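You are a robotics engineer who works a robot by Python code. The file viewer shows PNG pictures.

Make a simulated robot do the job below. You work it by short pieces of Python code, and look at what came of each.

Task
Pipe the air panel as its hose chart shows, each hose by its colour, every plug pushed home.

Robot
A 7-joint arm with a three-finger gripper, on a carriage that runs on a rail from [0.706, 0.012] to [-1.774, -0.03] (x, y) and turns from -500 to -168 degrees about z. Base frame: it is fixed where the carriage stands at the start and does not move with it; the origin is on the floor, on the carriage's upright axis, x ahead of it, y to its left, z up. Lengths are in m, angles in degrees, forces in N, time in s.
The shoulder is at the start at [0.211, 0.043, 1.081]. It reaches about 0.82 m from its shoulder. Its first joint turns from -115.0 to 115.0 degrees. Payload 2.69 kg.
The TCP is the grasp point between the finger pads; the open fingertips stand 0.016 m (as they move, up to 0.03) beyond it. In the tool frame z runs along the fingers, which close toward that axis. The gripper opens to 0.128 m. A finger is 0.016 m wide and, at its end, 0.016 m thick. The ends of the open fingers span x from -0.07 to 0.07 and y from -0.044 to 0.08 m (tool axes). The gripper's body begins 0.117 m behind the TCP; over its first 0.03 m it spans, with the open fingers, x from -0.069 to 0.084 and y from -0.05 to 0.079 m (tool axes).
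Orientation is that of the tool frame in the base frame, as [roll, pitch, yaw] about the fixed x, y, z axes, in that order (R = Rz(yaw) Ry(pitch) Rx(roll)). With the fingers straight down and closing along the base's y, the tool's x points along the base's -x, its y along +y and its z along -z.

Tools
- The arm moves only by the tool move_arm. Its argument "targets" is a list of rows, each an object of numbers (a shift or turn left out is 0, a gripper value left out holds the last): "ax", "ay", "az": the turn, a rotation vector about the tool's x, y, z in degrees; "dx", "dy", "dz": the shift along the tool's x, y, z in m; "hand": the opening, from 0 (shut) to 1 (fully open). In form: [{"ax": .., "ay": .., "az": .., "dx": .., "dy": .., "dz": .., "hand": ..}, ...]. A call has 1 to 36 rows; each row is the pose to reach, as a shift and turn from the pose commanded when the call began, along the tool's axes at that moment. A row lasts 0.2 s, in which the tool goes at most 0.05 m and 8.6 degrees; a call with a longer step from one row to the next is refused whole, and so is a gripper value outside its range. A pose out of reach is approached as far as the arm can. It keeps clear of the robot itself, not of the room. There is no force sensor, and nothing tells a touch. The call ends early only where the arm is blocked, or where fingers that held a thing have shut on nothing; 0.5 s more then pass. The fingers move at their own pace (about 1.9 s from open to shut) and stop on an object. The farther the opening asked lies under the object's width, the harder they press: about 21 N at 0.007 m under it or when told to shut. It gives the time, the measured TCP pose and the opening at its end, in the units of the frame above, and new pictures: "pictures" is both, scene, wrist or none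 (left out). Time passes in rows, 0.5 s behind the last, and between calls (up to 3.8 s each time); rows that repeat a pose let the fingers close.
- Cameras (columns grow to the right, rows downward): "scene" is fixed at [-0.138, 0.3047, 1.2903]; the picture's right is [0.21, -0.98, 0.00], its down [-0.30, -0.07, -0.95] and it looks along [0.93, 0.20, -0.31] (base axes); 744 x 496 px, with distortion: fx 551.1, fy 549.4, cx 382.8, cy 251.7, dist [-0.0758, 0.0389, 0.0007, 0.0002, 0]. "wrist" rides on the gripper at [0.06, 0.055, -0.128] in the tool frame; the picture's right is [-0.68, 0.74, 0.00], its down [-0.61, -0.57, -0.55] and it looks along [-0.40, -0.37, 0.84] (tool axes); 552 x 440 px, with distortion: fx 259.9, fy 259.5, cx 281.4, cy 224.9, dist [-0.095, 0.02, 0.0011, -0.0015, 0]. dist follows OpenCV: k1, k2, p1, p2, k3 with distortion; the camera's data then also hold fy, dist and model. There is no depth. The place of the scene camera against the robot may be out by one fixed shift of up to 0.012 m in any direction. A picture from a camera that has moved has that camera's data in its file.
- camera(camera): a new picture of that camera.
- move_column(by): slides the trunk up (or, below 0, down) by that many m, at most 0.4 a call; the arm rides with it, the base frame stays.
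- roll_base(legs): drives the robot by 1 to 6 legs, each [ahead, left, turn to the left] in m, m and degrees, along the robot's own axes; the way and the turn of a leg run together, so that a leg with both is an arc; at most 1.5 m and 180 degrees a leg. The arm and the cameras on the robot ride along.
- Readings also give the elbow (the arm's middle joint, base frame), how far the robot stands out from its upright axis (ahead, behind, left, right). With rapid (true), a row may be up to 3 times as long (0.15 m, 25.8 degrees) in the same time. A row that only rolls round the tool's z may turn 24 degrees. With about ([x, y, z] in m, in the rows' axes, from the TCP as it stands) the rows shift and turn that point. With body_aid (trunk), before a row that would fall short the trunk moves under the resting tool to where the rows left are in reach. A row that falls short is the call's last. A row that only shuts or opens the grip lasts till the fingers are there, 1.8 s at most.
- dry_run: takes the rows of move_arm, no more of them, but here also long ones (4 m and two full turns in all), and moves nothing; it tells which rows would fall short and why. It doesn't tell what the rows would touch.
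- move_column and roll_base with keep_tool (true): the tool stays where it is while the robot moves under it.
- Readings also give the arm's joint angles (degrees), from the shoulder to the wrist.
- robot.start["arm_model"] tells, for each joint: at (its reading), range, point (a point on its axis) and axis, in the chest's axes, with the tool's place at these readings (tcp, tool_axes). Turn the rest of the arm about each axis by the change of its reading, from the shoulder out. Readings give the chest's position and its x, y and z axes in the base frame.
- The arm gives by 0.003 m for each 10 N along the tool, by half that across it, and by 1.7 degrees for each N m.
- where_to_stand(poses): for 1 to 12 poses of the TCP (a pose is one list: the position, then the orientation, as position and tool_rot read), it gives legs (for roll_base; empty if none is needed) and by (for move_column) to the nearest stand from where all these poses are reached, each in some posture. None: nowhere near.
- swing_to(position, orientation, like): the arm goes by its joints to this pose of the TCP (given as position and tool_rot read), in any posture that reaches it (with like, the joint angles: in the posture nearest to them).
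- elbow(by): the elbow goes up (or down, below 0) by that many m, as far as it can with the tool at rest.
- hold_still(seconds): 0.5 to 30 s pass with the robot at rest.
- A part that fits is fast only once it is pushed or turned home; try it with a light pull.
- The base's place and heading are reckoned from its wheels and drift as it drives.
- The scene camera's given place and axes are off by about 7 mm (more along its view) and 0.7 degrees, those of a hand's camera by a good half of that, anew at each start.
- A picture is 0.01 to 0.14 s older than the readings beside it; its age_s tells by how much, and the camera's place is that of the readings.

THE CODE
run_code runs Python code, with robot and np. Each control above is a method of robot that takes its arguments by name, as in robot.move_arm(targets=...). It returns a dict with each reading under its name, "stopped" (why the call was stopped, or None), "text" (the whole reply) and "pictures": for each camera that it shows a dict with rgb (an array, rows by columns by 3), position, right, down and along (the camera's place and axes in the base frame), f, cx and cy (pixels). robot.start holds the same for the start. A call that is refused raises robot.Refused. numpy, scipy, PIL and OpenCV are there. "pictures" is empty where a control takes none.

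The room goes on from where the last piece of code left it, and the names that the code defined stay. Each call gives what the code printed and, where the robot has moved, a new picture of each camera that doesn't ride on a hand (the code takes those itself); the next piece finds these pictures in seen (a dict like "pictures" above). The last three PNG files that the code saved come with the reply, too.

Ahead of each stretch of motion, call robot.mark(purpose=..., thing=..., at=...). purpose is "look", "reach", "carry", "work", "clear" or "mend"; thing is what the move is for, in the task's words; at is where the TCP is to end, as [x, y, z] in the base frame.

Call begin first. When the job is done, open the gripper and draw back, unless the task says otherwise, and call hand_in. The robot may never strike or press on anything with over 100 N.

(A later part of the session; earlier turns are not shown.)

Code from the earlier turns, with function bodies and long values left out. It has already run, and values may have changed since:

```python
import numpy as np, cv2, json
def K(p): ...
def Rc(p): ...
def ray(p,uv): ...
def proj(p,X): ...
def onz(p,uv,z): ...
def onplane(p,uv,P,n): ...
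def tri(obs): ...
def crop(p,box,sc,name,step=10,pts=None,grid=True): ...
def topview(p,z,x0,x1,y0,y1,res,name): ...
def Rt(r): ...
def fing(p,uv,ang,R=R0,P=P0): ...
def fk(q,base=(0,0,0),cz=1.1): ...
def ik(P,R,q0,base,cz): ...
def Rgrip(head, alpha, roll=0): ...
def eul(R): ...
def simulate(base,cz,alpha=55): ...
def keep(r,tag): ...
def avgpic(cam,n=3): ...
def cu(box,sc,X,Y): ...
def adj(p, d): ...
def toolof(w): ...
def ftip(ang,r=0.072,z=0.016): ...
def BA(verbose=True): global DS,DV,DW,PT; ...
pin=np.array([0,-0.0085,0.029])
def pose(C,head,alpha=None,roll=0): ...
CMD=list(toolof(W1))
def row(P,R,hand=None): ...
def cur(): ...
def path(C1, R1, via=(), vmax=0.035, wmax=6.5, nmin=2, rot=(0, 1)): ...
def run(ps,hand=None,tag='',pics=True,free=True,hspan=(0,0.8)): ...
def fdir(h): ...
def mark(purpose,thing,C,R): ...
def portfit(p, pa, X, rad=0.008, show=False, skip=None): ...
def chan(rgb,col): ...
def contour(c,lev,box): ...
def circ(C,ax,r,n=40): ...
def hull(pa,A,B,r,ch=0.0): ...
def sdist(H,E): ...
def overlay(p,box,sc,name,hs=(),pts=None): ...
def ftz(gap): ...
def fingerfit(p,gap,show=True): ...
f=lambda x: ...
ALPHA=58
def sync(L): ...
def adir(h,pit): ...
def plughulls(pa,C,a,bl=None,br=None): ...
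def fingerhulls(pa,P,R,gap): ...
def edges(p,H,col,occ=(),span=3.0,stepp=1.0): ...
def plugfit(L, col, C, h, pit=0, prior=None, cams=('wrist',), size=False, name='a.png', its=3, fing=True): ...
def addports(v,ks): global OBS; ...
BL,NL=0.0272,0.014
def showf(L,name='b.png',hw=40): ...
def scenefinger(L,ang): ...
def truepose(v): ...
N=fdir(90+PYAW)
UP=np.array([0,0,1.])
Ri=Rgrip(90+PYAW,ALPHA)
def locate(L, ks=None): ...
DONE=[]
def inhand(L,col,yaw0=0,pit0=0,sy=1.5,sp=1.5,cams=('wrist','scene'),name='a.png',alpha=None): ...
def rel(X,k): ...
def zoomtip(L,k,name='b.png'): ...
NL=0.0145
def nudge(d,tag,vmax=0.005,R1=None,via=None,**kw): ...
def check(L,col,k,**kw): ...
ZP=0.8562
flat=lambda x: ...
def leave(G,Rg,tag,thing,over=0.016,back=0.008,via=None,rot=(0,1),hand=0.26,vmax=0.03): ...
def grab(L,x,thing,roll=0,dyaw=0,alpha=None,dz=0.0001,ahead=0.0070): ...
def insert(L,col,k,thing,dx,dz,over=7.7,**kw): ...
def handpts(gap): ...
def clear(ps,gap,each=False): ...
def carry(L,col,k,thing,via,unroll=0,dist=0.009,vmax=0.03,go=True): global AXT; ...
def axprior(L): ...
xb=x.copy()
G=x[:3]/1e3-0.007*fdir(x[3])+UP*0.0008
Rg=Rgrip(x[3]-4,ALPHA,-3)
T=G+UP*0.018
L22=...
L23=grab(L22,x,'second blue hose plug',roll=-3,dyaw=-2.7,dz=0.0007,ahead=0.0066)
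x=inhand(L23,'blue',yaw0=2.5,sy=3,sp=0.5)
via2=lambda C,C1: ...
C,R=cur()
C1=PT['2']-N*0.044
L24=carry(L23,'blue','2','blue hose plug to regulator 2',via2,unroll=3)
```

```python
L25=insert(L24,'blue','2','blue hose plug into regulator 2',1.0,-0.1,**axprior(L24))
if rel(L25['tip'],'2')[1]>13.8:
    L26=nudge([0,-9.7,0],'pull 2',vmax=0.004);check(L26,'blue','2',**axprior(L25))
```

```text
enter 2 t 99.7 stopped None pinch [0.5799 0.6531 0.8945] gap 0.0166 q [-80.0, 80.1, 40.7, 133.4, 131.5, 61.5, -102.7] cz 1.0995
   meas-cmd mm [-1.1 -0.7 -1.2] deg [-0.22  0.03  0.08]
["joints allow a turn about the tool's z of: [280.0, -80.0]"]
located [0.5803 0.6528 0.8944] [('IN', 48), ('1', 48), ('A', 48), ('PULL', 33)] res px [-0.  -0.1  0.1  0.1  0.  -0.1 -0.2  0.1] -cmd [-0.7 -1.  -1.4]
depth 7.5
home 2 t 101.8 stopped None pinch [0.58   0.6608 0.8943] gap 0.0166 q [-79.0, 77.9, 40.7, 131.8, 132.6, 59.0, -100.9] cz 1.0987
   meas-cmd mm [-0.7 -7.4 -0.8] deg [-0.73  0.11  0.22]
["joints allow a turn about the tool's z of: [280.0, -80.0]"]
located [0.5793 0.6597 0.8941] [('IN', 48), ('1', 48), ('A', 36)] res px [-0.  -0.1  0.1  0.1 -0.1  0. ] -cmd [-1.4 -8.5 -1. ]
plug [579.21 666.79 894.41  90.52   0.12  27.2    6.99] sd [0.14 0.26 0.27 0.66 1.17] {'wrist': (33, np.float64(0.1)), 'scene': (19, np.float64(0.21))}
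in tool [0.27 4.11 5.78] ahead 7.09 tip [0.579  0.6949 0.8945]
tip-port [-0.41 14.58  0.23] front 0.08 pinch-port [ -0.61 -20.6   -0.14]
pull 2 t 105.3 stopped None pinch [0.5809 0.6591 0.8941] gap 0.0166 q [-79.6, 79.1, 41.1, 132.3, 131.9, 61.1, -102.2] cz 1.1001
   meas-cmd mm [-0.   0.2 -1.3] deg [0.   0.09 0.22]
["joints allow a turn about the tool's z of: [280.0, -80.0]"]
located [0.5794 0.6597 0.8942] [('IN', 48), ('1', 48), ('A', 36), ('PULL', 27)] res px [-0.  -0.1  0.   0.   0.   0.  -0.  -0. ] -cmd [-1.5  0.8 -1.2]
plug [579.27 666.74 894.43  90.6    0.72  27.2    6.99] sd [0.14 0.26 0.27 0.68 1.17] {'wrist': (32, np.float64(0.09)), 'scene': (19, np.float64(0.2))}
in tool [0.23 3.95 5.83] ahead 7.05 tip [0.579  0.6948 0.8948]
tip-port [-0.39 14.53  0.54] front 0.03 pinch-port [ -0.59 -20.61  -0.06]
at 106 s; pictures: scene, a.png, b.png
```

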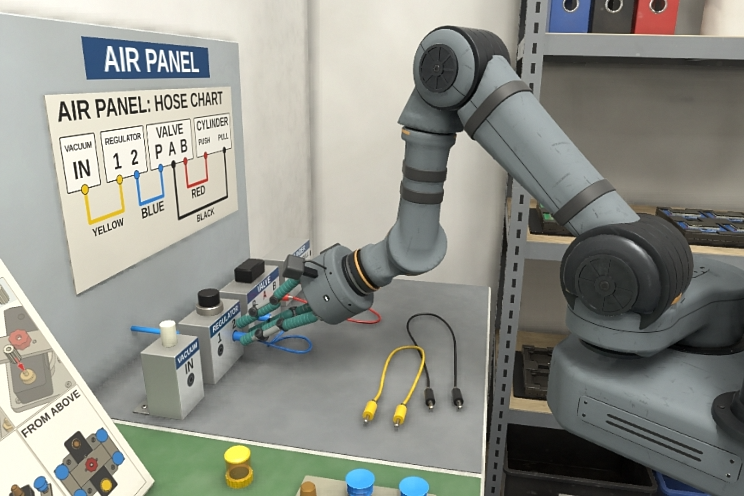

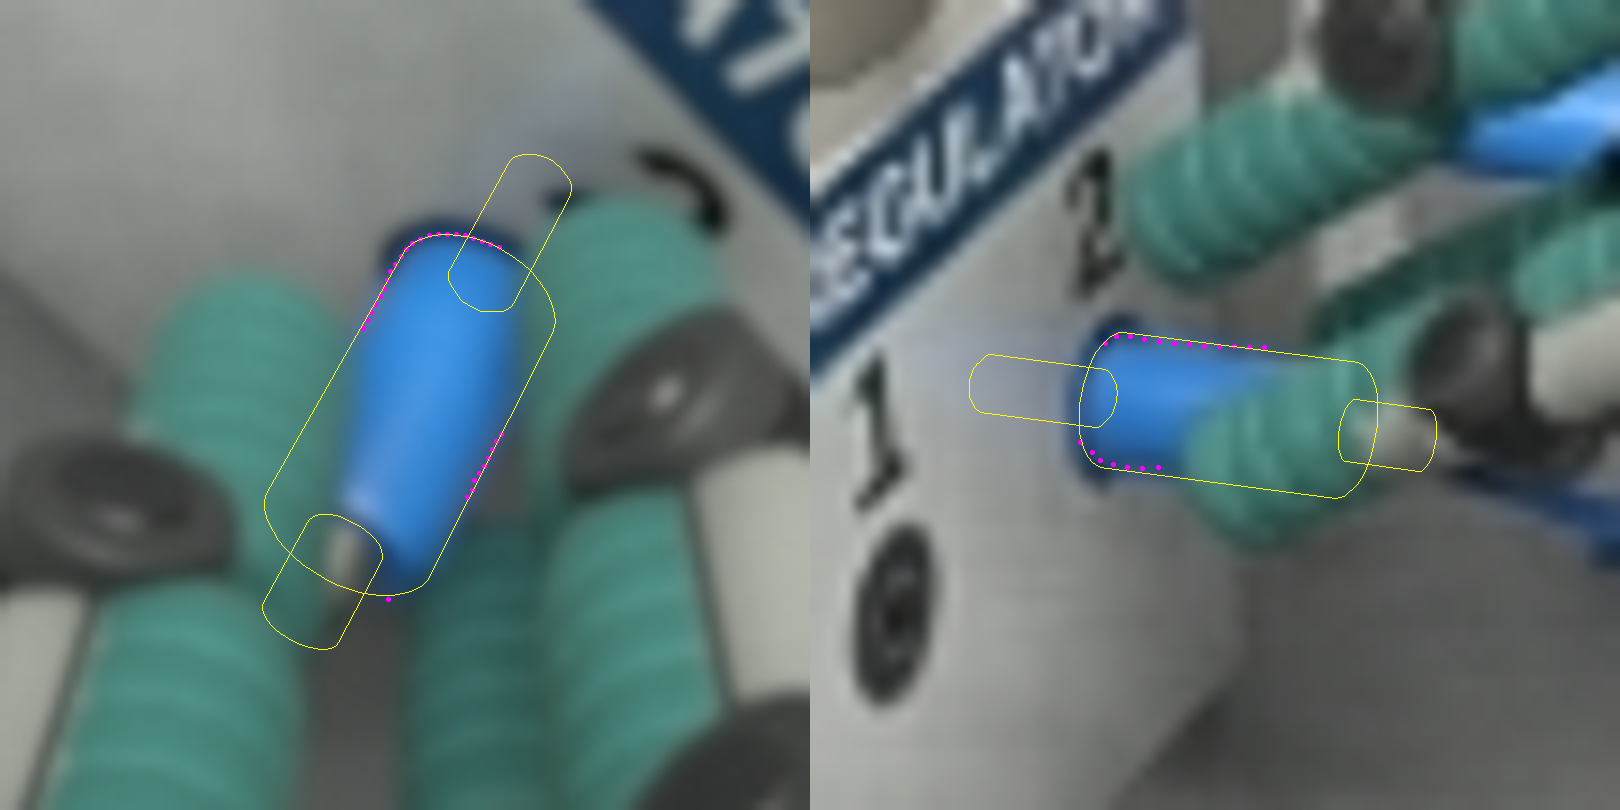

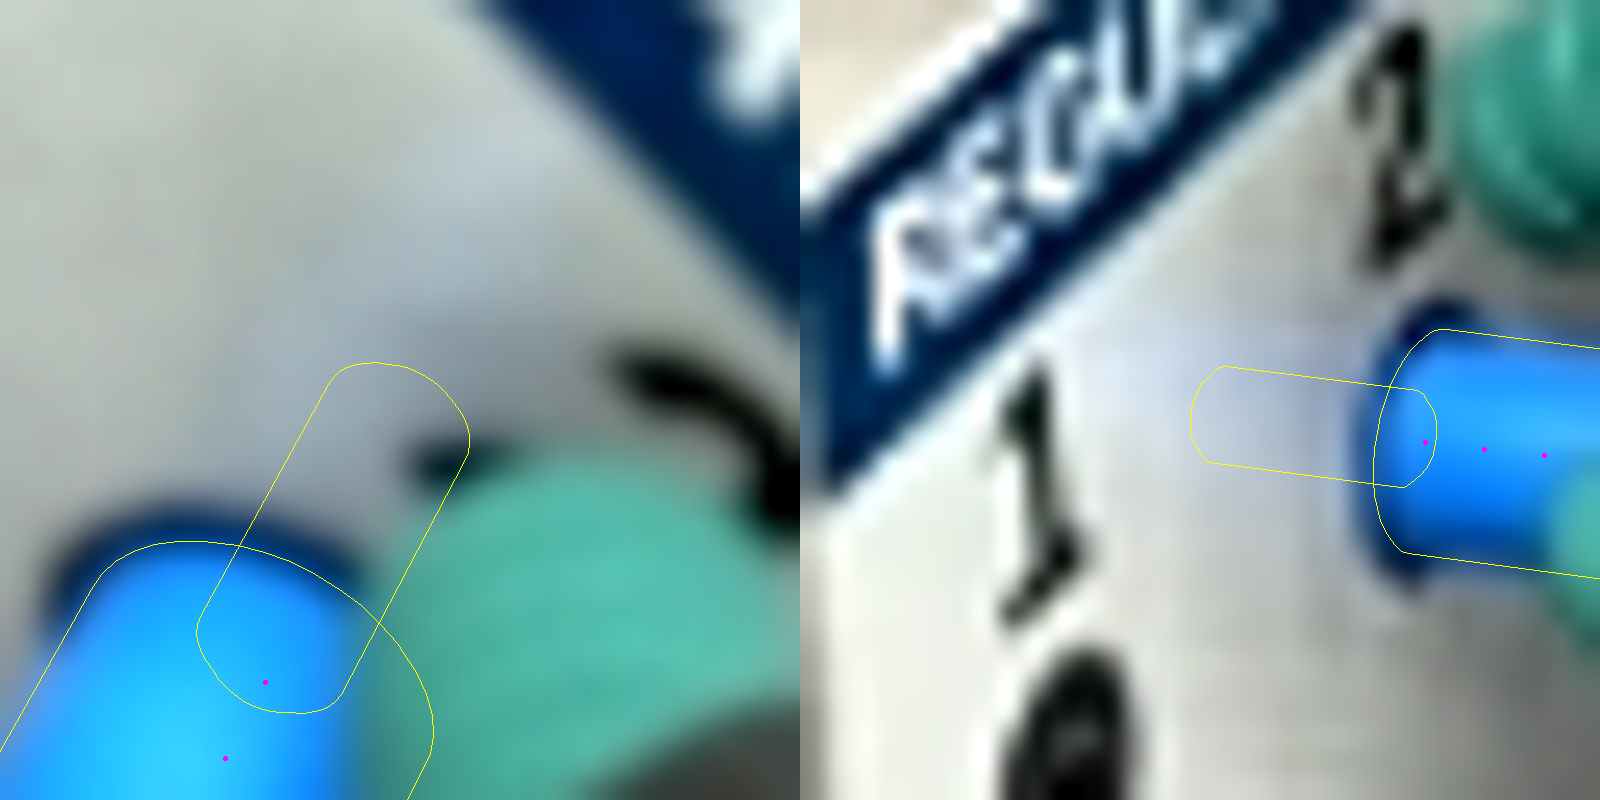

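```python
DONE.append('2');CMD[0]=CMD[0]+[0,-0.0005,-0.001]
Sc=adj(L26['scene'],DS)
xy1=plugfit(L26,'yellow',onz(Sc,(369.3,409.8),ZP),181,prior=flat,cams=('scene',),name=None,fing=False)
xy2=plugfit(L26,'yellow',PT['y2'],181,prior=flat,cams=('scene',),name=None,fing=False)
def nextplug(xs,col,tag,thing,via,over=0.018,dyaw=0,roll=0,go=True,rot=(0,1)):
    G=xs[:3]/1e3-0.007*fdir(xs[3]);Rg=Rgrip(xs[3]+dyaw,ALPHA,roll)
    save=[CMD[0].copy(),CMD[1].copy()];C,R=cur();C1=C-N*0.025+UP*0.018;CMD[0]=C1-R@pin
    T=G+UP*over-fdir(xs[3]+dyaw)*0.008;v=via(C1,T);ps=[(CMD[0].copy(),R)]+path(T,Rg,via=v,vmax=0.035,rot=rot);CMD[0],CMD[1]=save
    cl=clear(ps,0.03);print(len(ps),cl);t=robot.dry_run(targets=[row(*p_) for p_ in ps+[(G-Rg@pin,Rg)]])['text'];print(t)
    if not go or 'every row is in reach' not in t or min(min(c) for c in cl)<5:return None,None
    L=leave(G,Rg,tag,thing,over=over,via=v,vmax=0.035,hand=0.24,rot=rot)
    locate(L);x=plugfit(L,col,xs[:3]/1e3,xs[3],prior=flat);showf(L,'c.png');return L,x
L27,x=nextplug(xy1,'yellow','first yellow hose plug','blue hose plug',lambda C1,T:[C1+[-0.01,-0.04,0.025],T+[0.01,0.02,0.06]])
```

```text
plug [488.73 442.88 856.2  181.35   0.    27.2    6.99] sd [0.52 0.12 0.01 0.75 0.01] {'scene': (39, np.float64(0.2))}
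plug [489.8  402.2  856.2  180.69   0.    27.2    6.99] sd [0.54 0.11 0.01 0.72 0.01] {'scene': (39, np.float64(0.19))}
18 [(25, 53), (28, 55), (35, 58), (47, 62), (60, 65), (74, 67), (90, 68), (106, 68), (122, 67), (136, 65), (150, 62), (163, 57), (175, 52), (185, 45), (184, 36), (176, 27), (170, 19), (167, 15)]
every row is in reach
let go t 109.5 stopped None pinch [0.5784 0.6333 0.9114] gap 0.0263 q [-82.9, 85.6, 36.8, 136.2, 128.4, 61.0, -101.5] cz 1.099
   meas-cmd mm [-3.  -0.1 -1.1] deg [0.22 0.1  0.06]
["joints allow a turn about the tool's z of: [280.0, -80.0]"]
first yellow hose plug t 113.2 stopped None pinch [0.5009 0.4445 0.8738] gap 0.0296 q [-48.9, 65.0, 51.1, 110.8, 11.4, 86.0, -102.6] cz 1.0995
   meas-cmd mm [-2.7  1.3 -0.5] deg [ 0.05  0.29 -0.05]
["joints allow a turn about the tool's z of: [270.0, -70.0]"]
located [0.5027 0.4442 0.8733] [('IN', 48)] res px [-0.   0.2] -cmd [-0.9  0.9 -1. ]
plug [488.12 443.6  856.2  179.11  -0.    27.2    6.99] sd [0.12 0.06 0.01 0.42 0.01] {'wrist': (63, np.float64(0.11))}
at 113 s; pictures: scene, a.png, c.png
```

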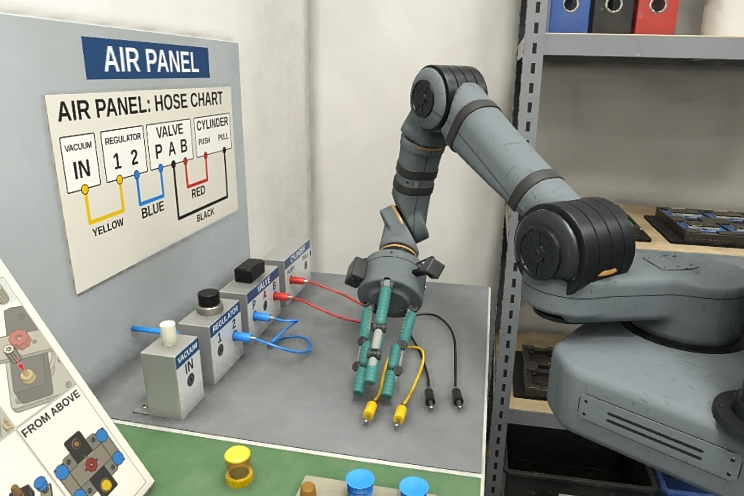

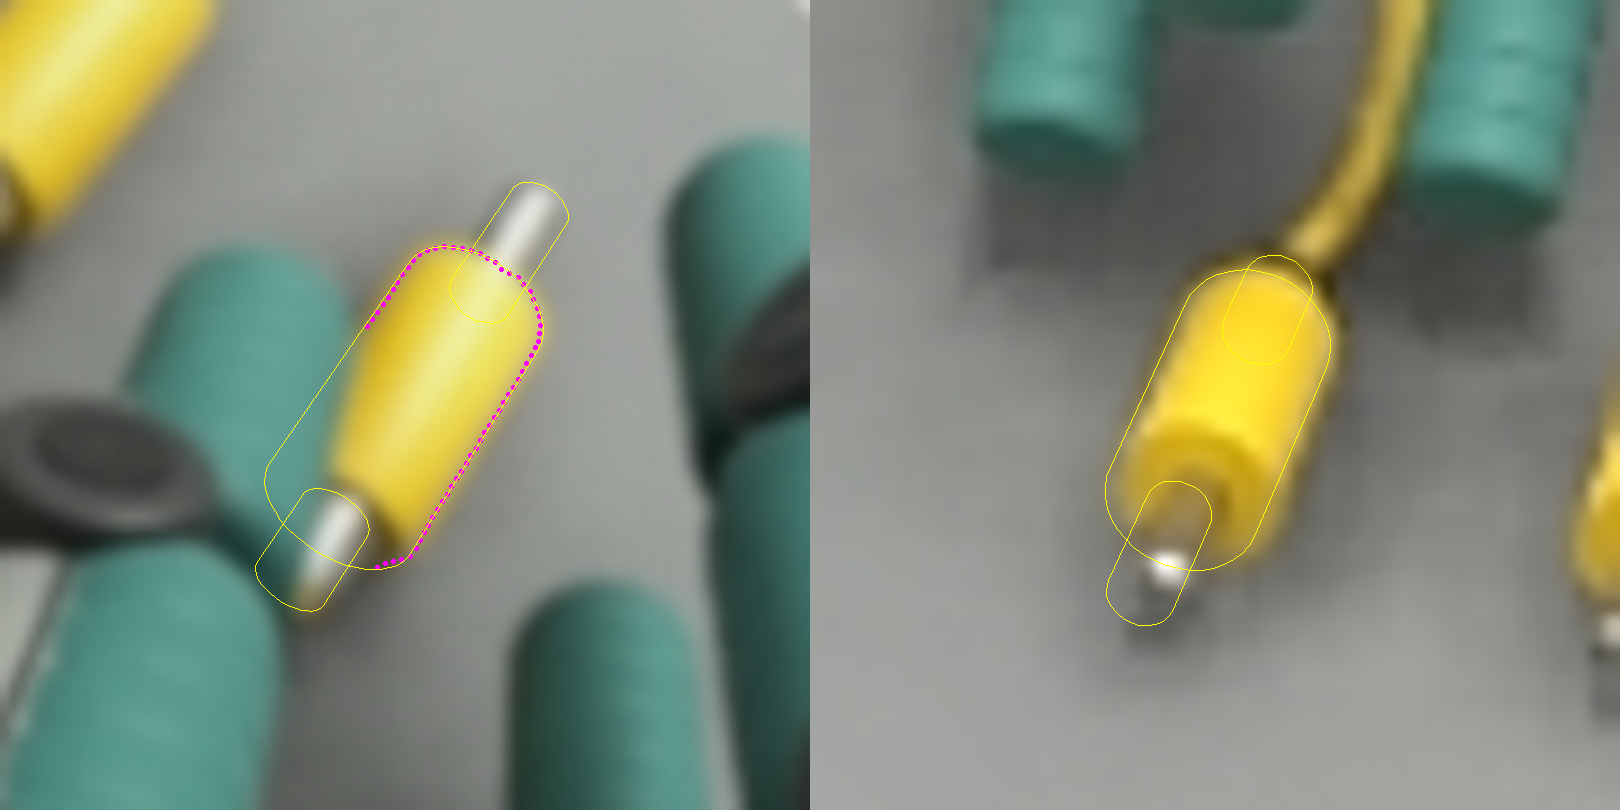

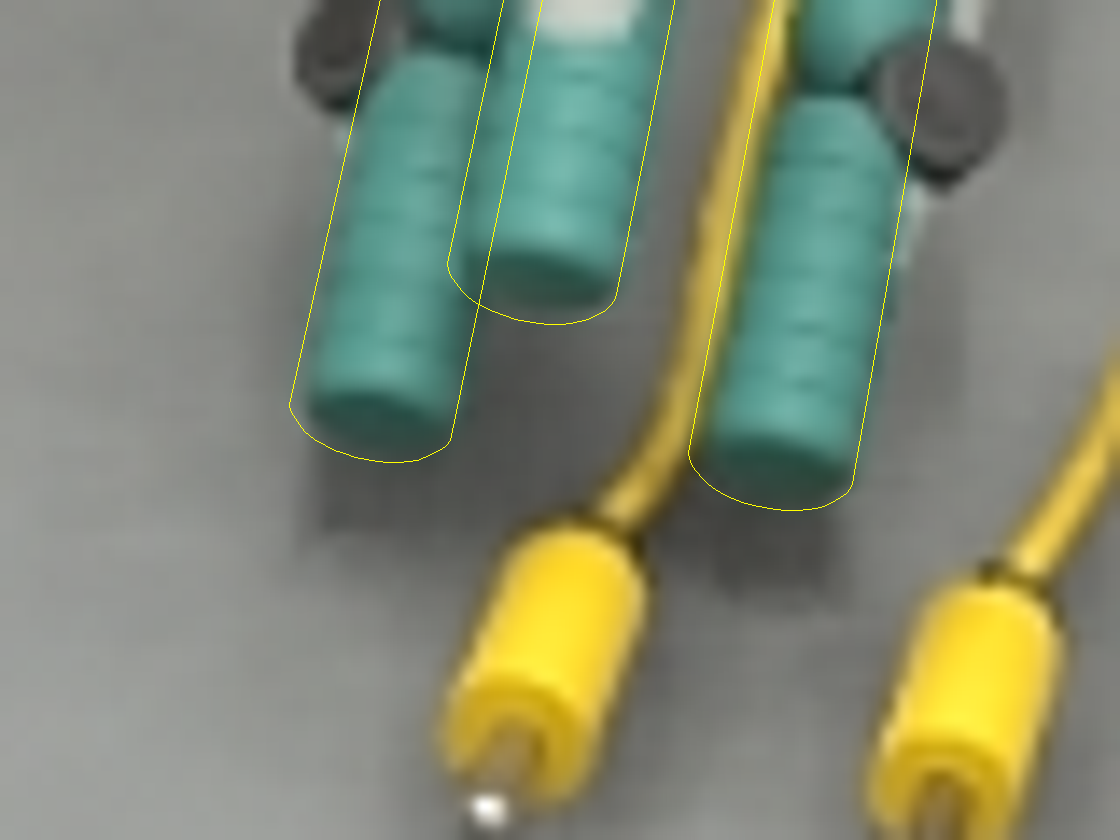

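```python
x[3]=180.3
L28=grab(L27,x,'first yellow hose plug',dz=0.0,ahead=0.0068)
locate(L28);x=inhand(L28,'yellow',yaw0=0,sy=2,sp=0.5)
via2=lambda C,C1:[C+[0.0,0.01,0.06],C1+[-0.01,-0.06,0.01]]
C,R=cur();C1=PT['1']-N*0.044
print(robot.dry_run(targets=[row(*p_) for p_ in path(C1,Ri,via=via2(C,C1))])['text'])
```

```text
grip t 119.5 stopped None pinch [0.4937 0.4428 0.857 ] gap 0.0168 q [-50.4, 66.3, 53.4, 111.5, 14.2, 82.4, -102.4] cz 1.0995
   meas-cmd mm [-1.3 -0.6  0.8] deg [-0.26  0.01  0.12]
["joints allow a turn about the tool's z of: [270.0, -70.0]"]
located [0.4964 0.443  0.8569] [('IN', 48), ('1', 34)] res px [-0.1  0.1  0.   0.1] -cmd [ 1.4 -0.5  0.7]
plug [ 488.43  443.34  856.61 -182.13    0.02   27.2     6.99] sd [0.26 0.13 0.27 0.61 0.49] {'wrist': (31, np.float64(0.19)), 'scene': (25, np.float64(0.3))}
in tool [-0.33  3.96  6.87] ahead 7.93 tip [0.4603 0.4444 0.8566]
every row is in reach
at 122 s; pictures: scene, a.png
```

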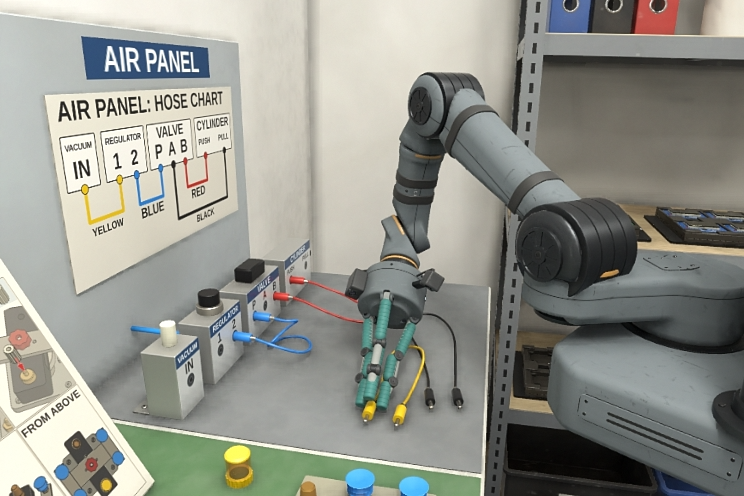

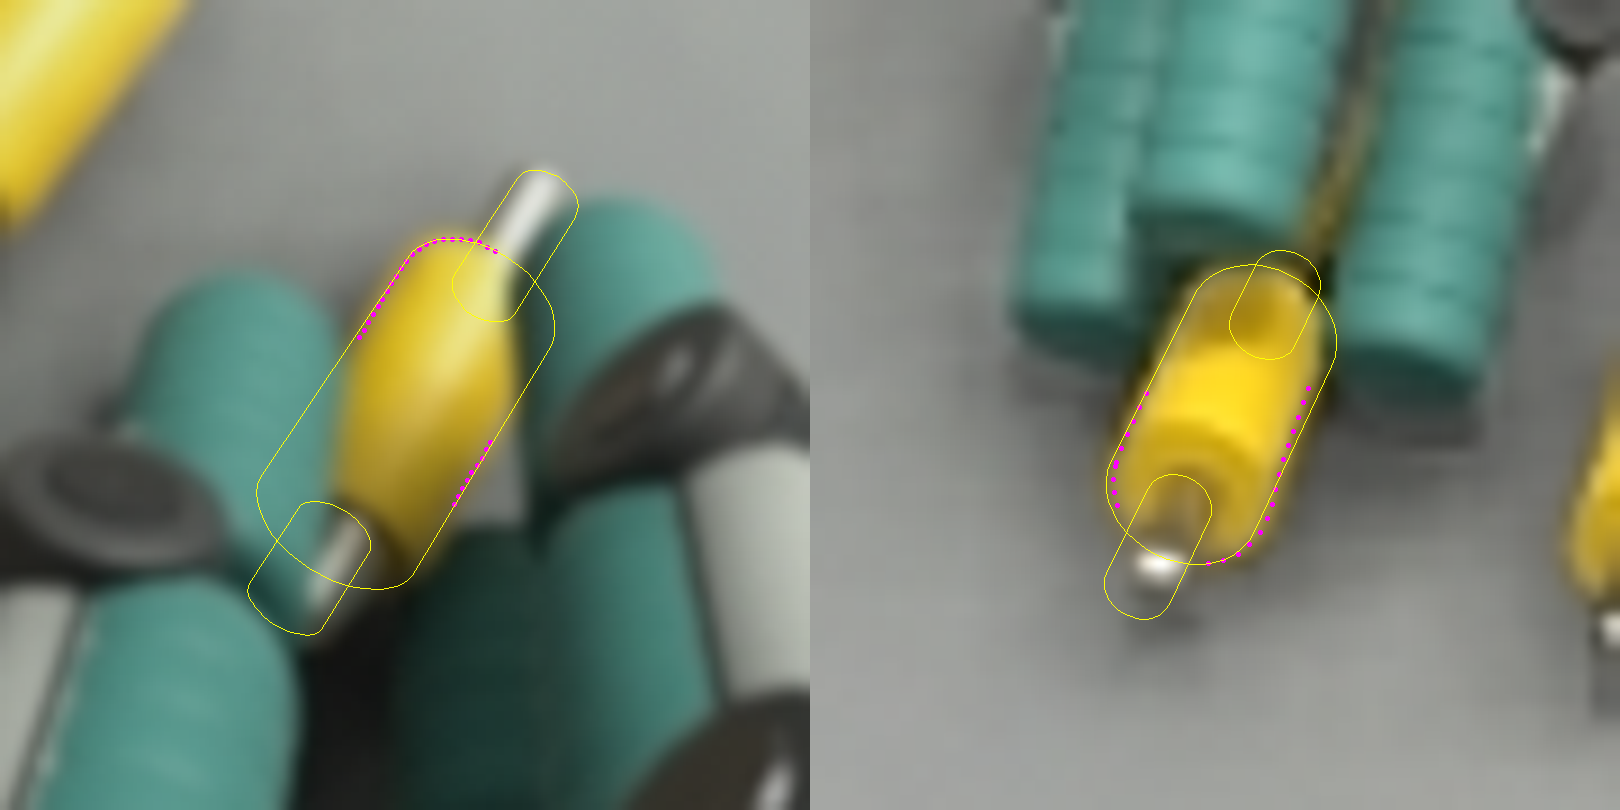

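```python
L28['ax']=adir(179.2,0);L28['tip']=x[:3]/1e3+L28['ax']*(BL/2+NL)
CMD[0]=CMD[0]+[0,-0.001,0.0005]
L29=carry(L28,'yellow','1','yellow hose plug to regulator 1',via2)
```

```text
16 [(170, 5), (177, 13), (185, 23), (192, 31), (184, 37), (172, 42), (158, 45), (143, 47), (126, 48), (108, 48), (91, 47), (73, 46), (57, 44), (42, 42), (32, 41), (28, 40)]
tip off face [233, 227, 217, 203, 188, 171, 153, 133, 114, 94, 75, 56, 39, 23, 13, 9]
before 1 t 125.4 stopped None pinch [0.5301 0.6341 0.8969] gap 0.0168 q [-90.5, 87.0, 40.7, 134.6, 131.9, 63.0, -104.1] cz 1.1013
   meas-cmd mm [-2.2 -0.3  1.5] deg [-0.18  0.05 -0.07]
["joints allow a turn about the tool's z of: [280.0, -70.0]"]
located [0.5315 0.634  0.896 ] [('IN', 48), ('1', 36), ('A', 48), ('PULL', 40)] res px [-0.1 -0.   0.1  0.1  0.1 -0.1 -0.1 -0. ] -cmd [-0.8 -0.4  0.5]
plug [531.14 641.21 896.45  91.04   0.1   27.2    6.99] sd [0.13 0.24 0.24 0.53 0.72] {'wrist': (33, np.float64(0.1)), 'scene': (23, np.float64(0.29))}
in tool [0.09 4.2  5.83] ahead 7.17 tip [0.5306 0.6693 0.8965]
tip-port [ -1.24 -10.19   2.27] pinch-port [ -0.97 -45.46   1.76]
at 126 s; pictures: scene, a.png, b.png
```

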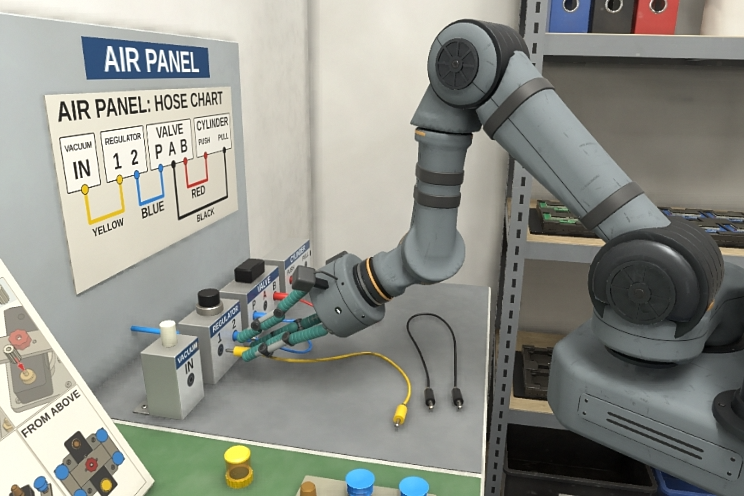

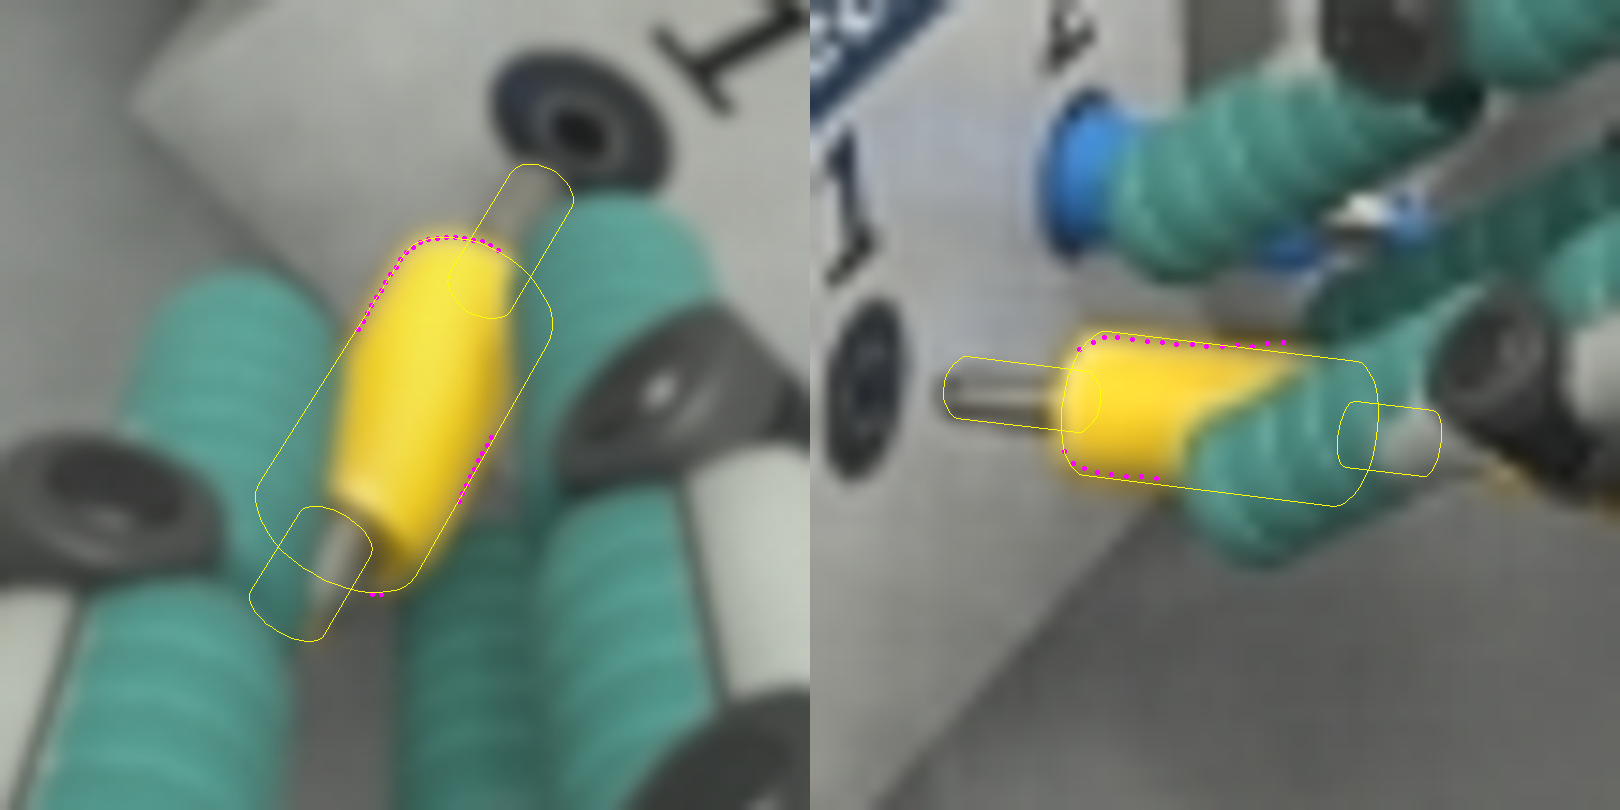

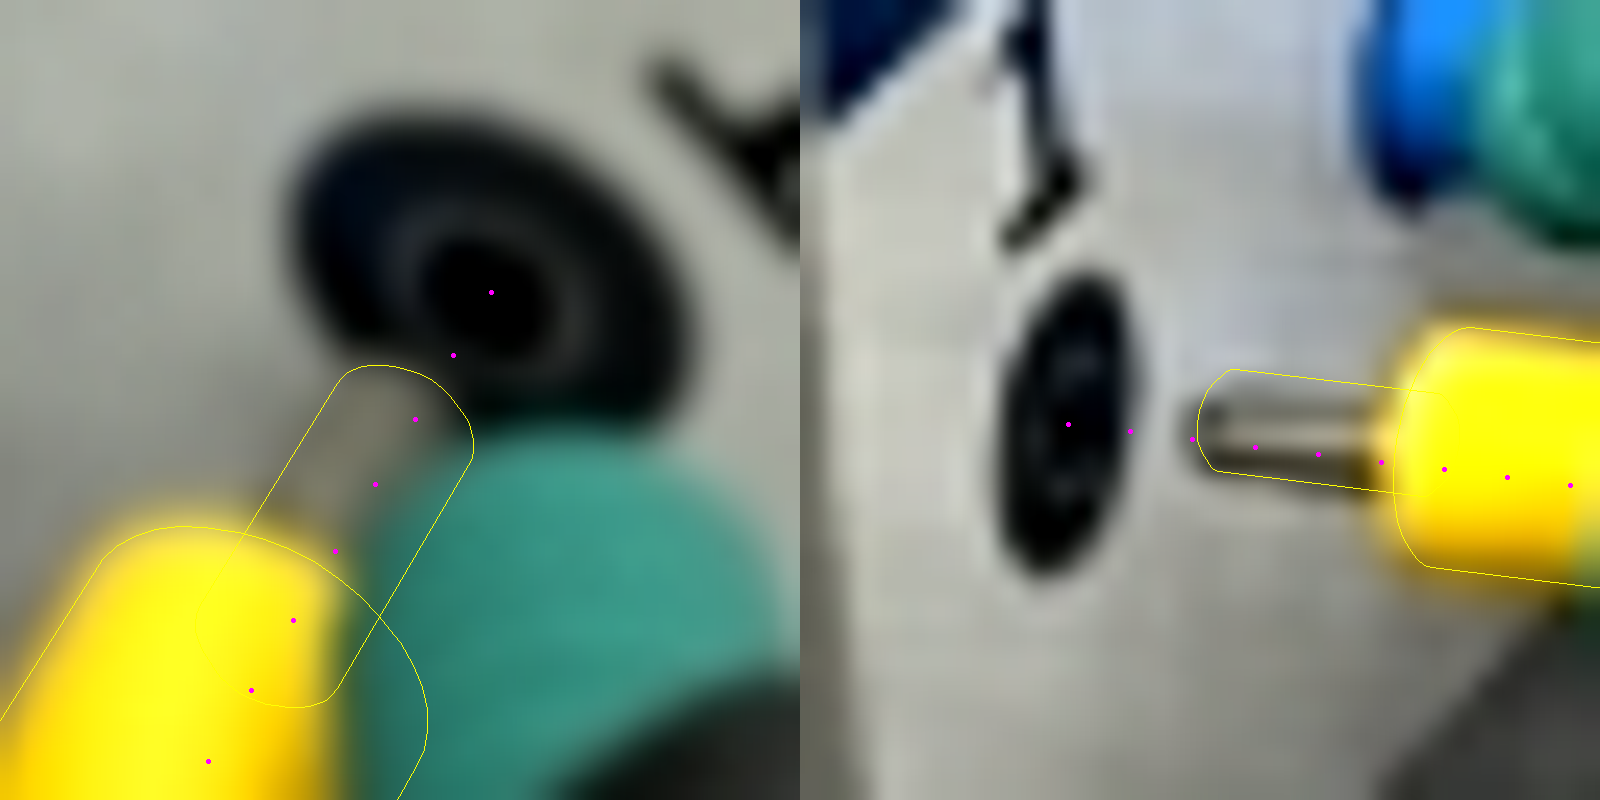

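```python
L30=insert(L29,'yellow','1','yellow hose plug into regulator 1',1.1,-1.7,**axprior(L29))
if rel(L30['tip'],'1')[1]>13.8:
    L31=nudge([0,-9.7,0],'pull 1',vmax=0.004);check(L31,'yellow','1',**axprior(L30))
    xy2=plugfit(L31,'yellow',PT['y2'],181,prior=flat,cams=('scene',),name=None,fing=False)
    C,R=cur();G=xy2[:3]/1e3-0.007*fdir(xy2[3])
    print(robot.dry_run(targets=[row(*pose(c,h)) for c,h in [(C-N*.03+UP*.02,91),(G+UP*.04,xy2[3]-10),(G,xy2[3]),(G+UP*.04,xy2[3]-15),(PT['IN']-N*.07,98),(PT['IN']-N*.044,92),(PT['IN']-N*.012,92),(PT['IN']-N*.05+UP*.02,92)]])['text'])
```

```text
enter 1 t 127.7 stopped None pinch [0.5307 0.6505 0.8951] gap 0.0168 q [-88.9, 84.0, 41.5, 131.7, 133.2, 60.6, -102.1] cz 1.1013
   meas-cmd mm [-2.4 -1.5  1.4] deg [-0.28  0.01  0.06]
["joints allow a turn about the tool's z of: [280.0, -70.0]"]
located [0.5324 0.6506 0.8939] [('IN', 48), ('A', 48), ('PULL', 27)] res px [ 0.1 -0.   0.   0.1 -0.1 -0.1] -cmd [-0.7 -1.5  0.2]
depth 6.4
home 1 t 130.1 stopped None pinch [0.53   0.6584 0.8927] gap 0.0168 q [-87.8, 81.6, 41.8, 129.8, 134.7, 58.0, -100.6] cz 1.1011
   meas-cmd mm [-2.9 -8.2 -0.3] deg [-0.9  -0.14  0.05]
["joints allow a turn about the tool's z of: [280.0, -80.0]"]
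located [0.5316 0.6586 0.8932] [('IN', 48), ('A', 37), ('PULL', 24)] res px [ 0.  -0.   0.1  0.1 -0.1 -0. ] -cmd [-1.3 -7.9  0.2]
plug [531.48 665.7  894.2   90.37   0.53  27.2    6.99] sd [0.13 0.27 0.26 0.66 1.15] {'wrist': (32, np.float64(0.2)), 'scene': (21, np.float64(0.27))}
in tool [-0.12  4.64  5.41] ahead 7.07 tip [0.5313 0.6938 0.8945]
tip-port [-0.16 14.29  0.23] front -0.21 pinch-port [ -0.42 -20.87  -0.99]
pull 1 t 133.6 stopped None pinch [0.5321 0.6585 0.8931] gap 0.0168 q [-88.5, 82.8, 42.1, 130.4, 134.2, 60.2, -102.0] cz 1.1021
   meas-cmd mm [-1.   1.2 -0.2] deg [ 0.17 -0.17 -0.01]
["joints allow a turn about the tool's z of: [280.0, -80.0]"]
located [0.5317 0.6586 0.8935] [('IN', 48), ('A', 35), ('PULL', 24)] res px [-0.  -0.   0.2  0.  -0.2 -0. ] -cmd [-1.4  1.4  0.2]
plug [531.48 665.54 894.49  90.41   1.26  27.2    6.99] sd [0.14 0.27 0.26 0.63 1.17] {'wrist': (32, np.float64(0.2)), 'scene': (22, np.float64(0.31))}
in tool [-0.05  4.48  5.34] ahead 6.92 tip [0.5313 0.6936 0.8951]
tip-port [-0.18 14.13  0.88] front -0.37 pinch-port [ -0.36 -20.87  -0.71]
plug [489.79 402.02 856.2  180.71   0.    27.2    6.99] sd [0.54 0.12 0.01 0.76 0.01] {'scene': (39, np.float64(0.19))}
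every row is in reach
at 136 s; pictures: scene, a.png, b.png
```

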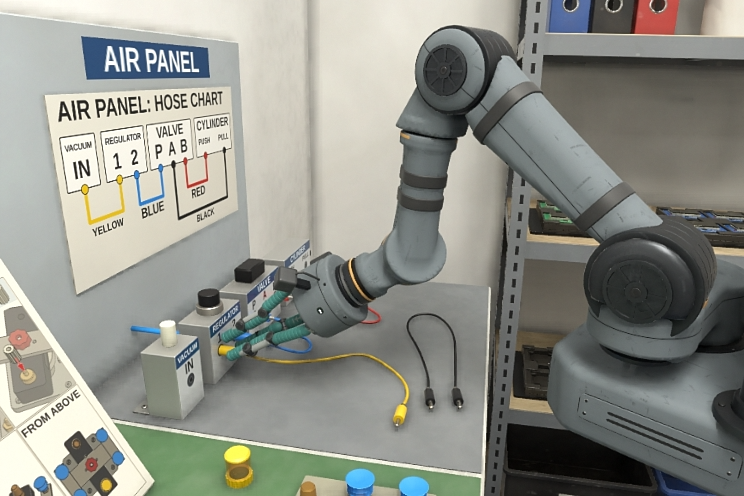

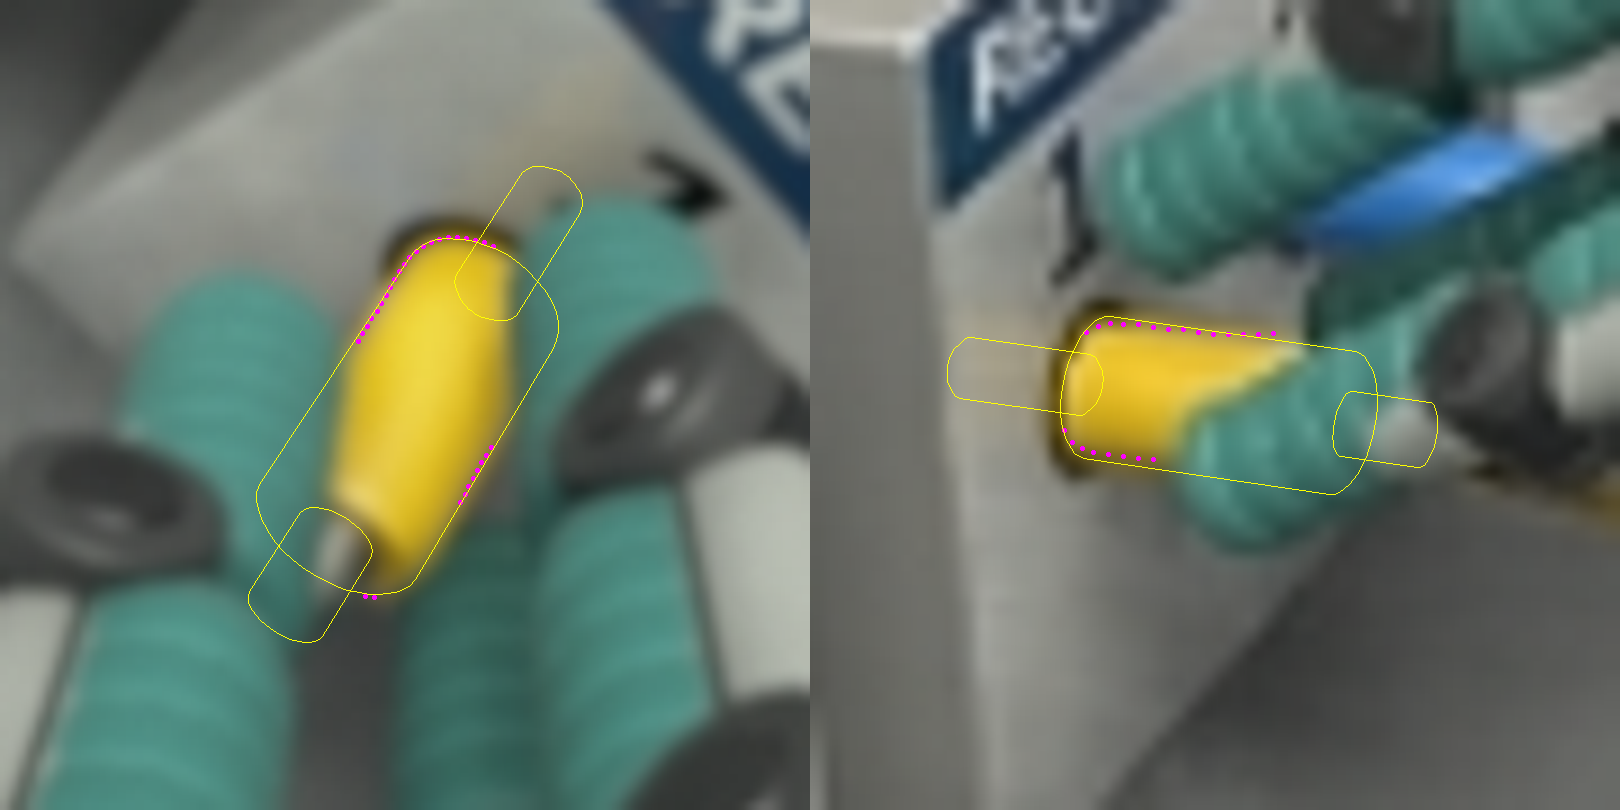

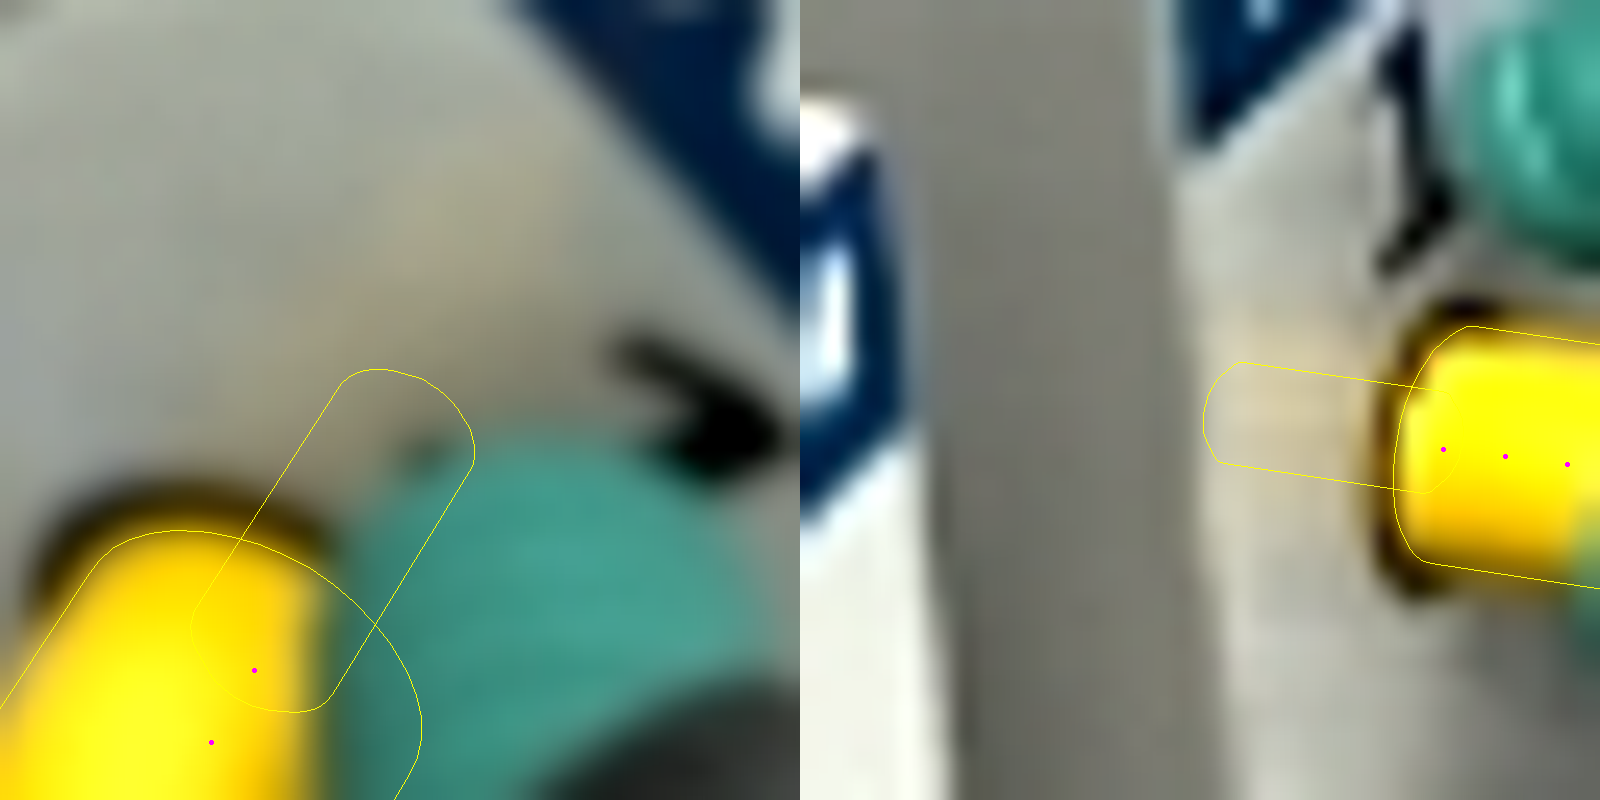

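```python
DONE.append('1');CMD[0]=CMD[0]+[0,-0.0003,0]
L32,x=nextplug(xy2,'yellow','second yellow hose plug','yellow hose plug',lambda C1,T:[C1+[-0.005,-0.04,0.025],T+[0.005,0.03,0.06]])
```

```text
17 [(26, 52), (29, 54), (37, 57), (51, 61), (67, 64), (86, 67), (105, 67), (126, 67), (146, 66), (165, 63), (183, 59), (200, 53), (216, 46), (219, 38), (215, 27), (211, 20), (208, 15)]
every row is in reach
let go t 139.8 stopped None pinch [0.5306 0.6329 0.9132] gap 0.0269 q [-89.7, 86.5, 37.1, 136.2, 131.4, 61.3, -102.5] cz 1.1022
   meas-cmd mm [-2.9  0.9  1.8] deg [ 0.2  -0.09 -0.04]
["joints allow a turn about the tool's z of: [280.0, -70.0]"]
second yellow hose plug t 143.5 stopped None pinch [0.5051 0.4025 0.8741] gap 0.0297 q [-53.7, 76.3, 49.1, 115.1, 7.2, 84.0, -104.5] cz 1.0993
   meas-cmd mm [0.2 0.4 0. ] deg [-0.04 -0.21  0.18]
["joints allow a turn about the tool's z of: [270.0, -60.0]"]
located [0.5069 0.4031 0.874 ] [('IN', 48)] res px [-0.   0.1] -cmd [ 2.   0.9 -0.1]
plug [488.95 402.69 856.2  178.88  -0.    27.2    6.98] sd [0.13 0.06 0.01 0.44 0.01] {'wrist': (65, np.float64(0.19))}
at 143 s; pictures: scene, a.png, c.png
```

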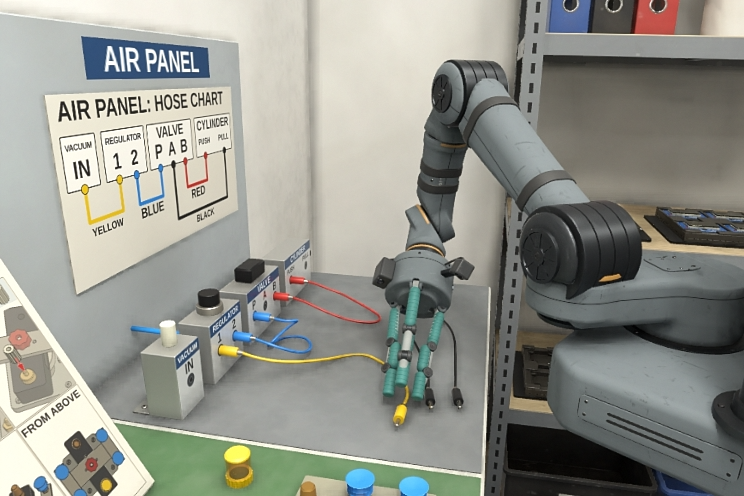

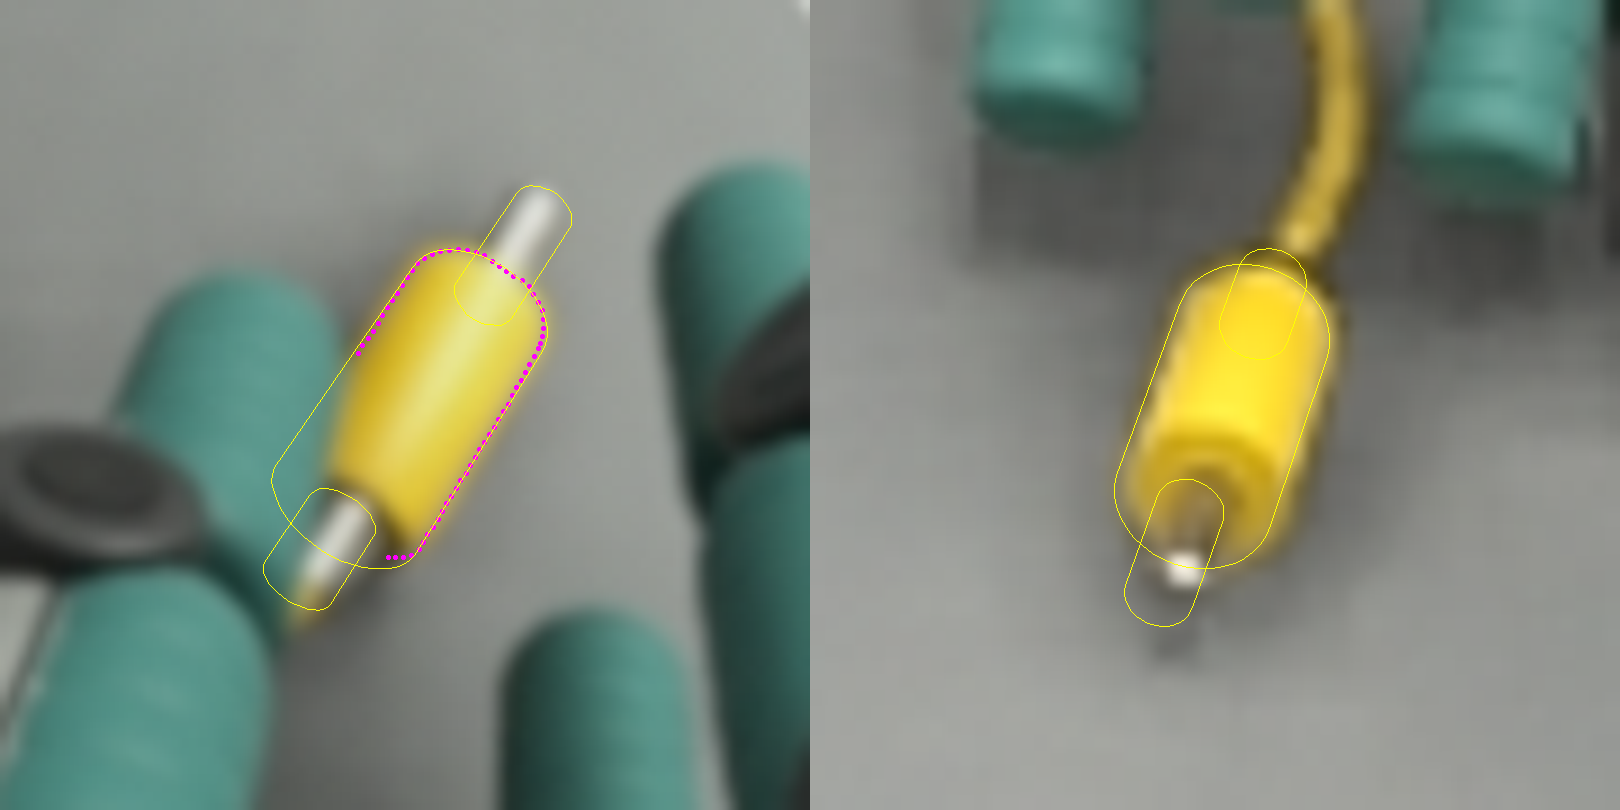

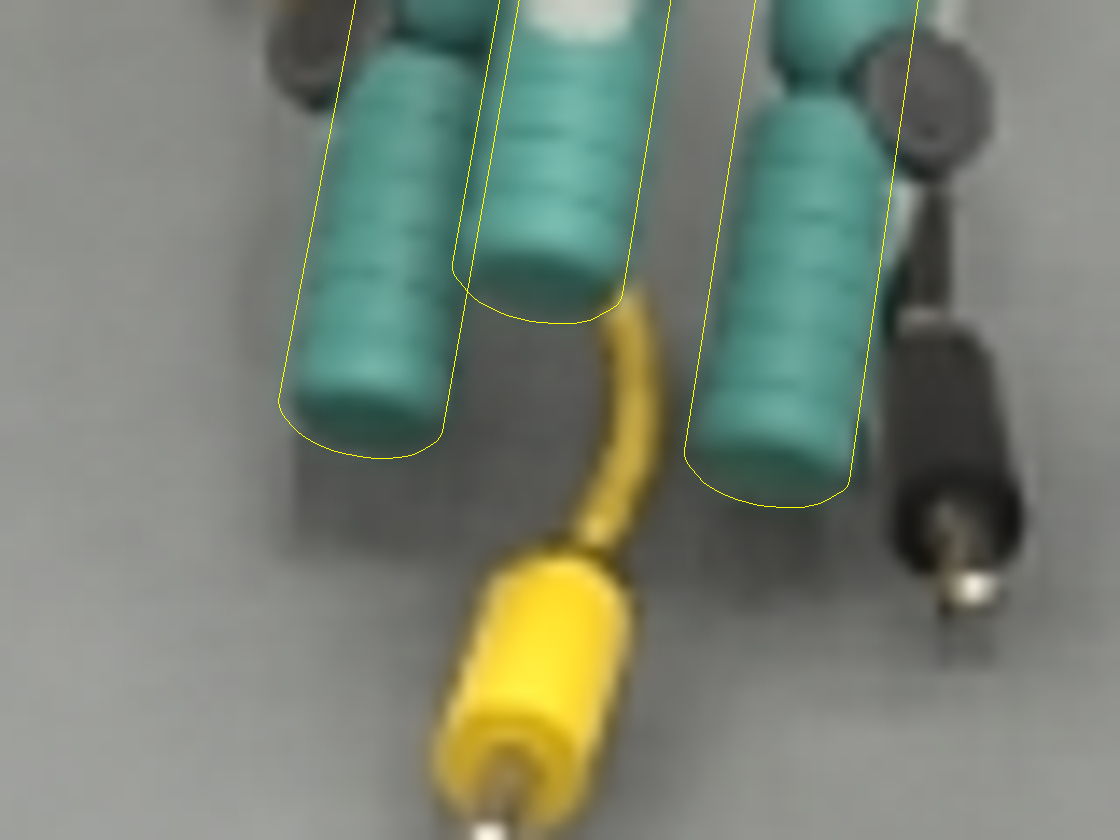

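```python
x[3]=180.2;x[0]+=0.4
P_,R_=pose(x[:3]/1e3-0.0068*fdir(x[3]),x[3]);X=P_+handpts(0.023)@R_.T
a=fdir(194);t=np.clip((X-PT['k1'])@a,-0.014,0.014);d=np.linalg.norm(X-PT['k1']-np.outer(t,a),axis=1).min()-0.007;print('clear of black',d)
if d>0.002:
    L33=grab(L32,x,'second yellow hose plug',dz=0.0,ahead=0.0068)
    locate(L33);x=inhand(L33,'yellow',yaw0=0,sy=0.6,sp=0.5)
    C,R=cur();C1=PT['IN']-N*0.044
    print(robot.dry_run(targets=[row(*p_) for p_ in path(C1,Ri,via=via2(C,C1))+[(C1+N*0.03-Ri@pin,Ri)]])['text'])
```

```text
clear of black 0.0009806199797422954
at 143 s; pictures: none, as the robot has not moved
```

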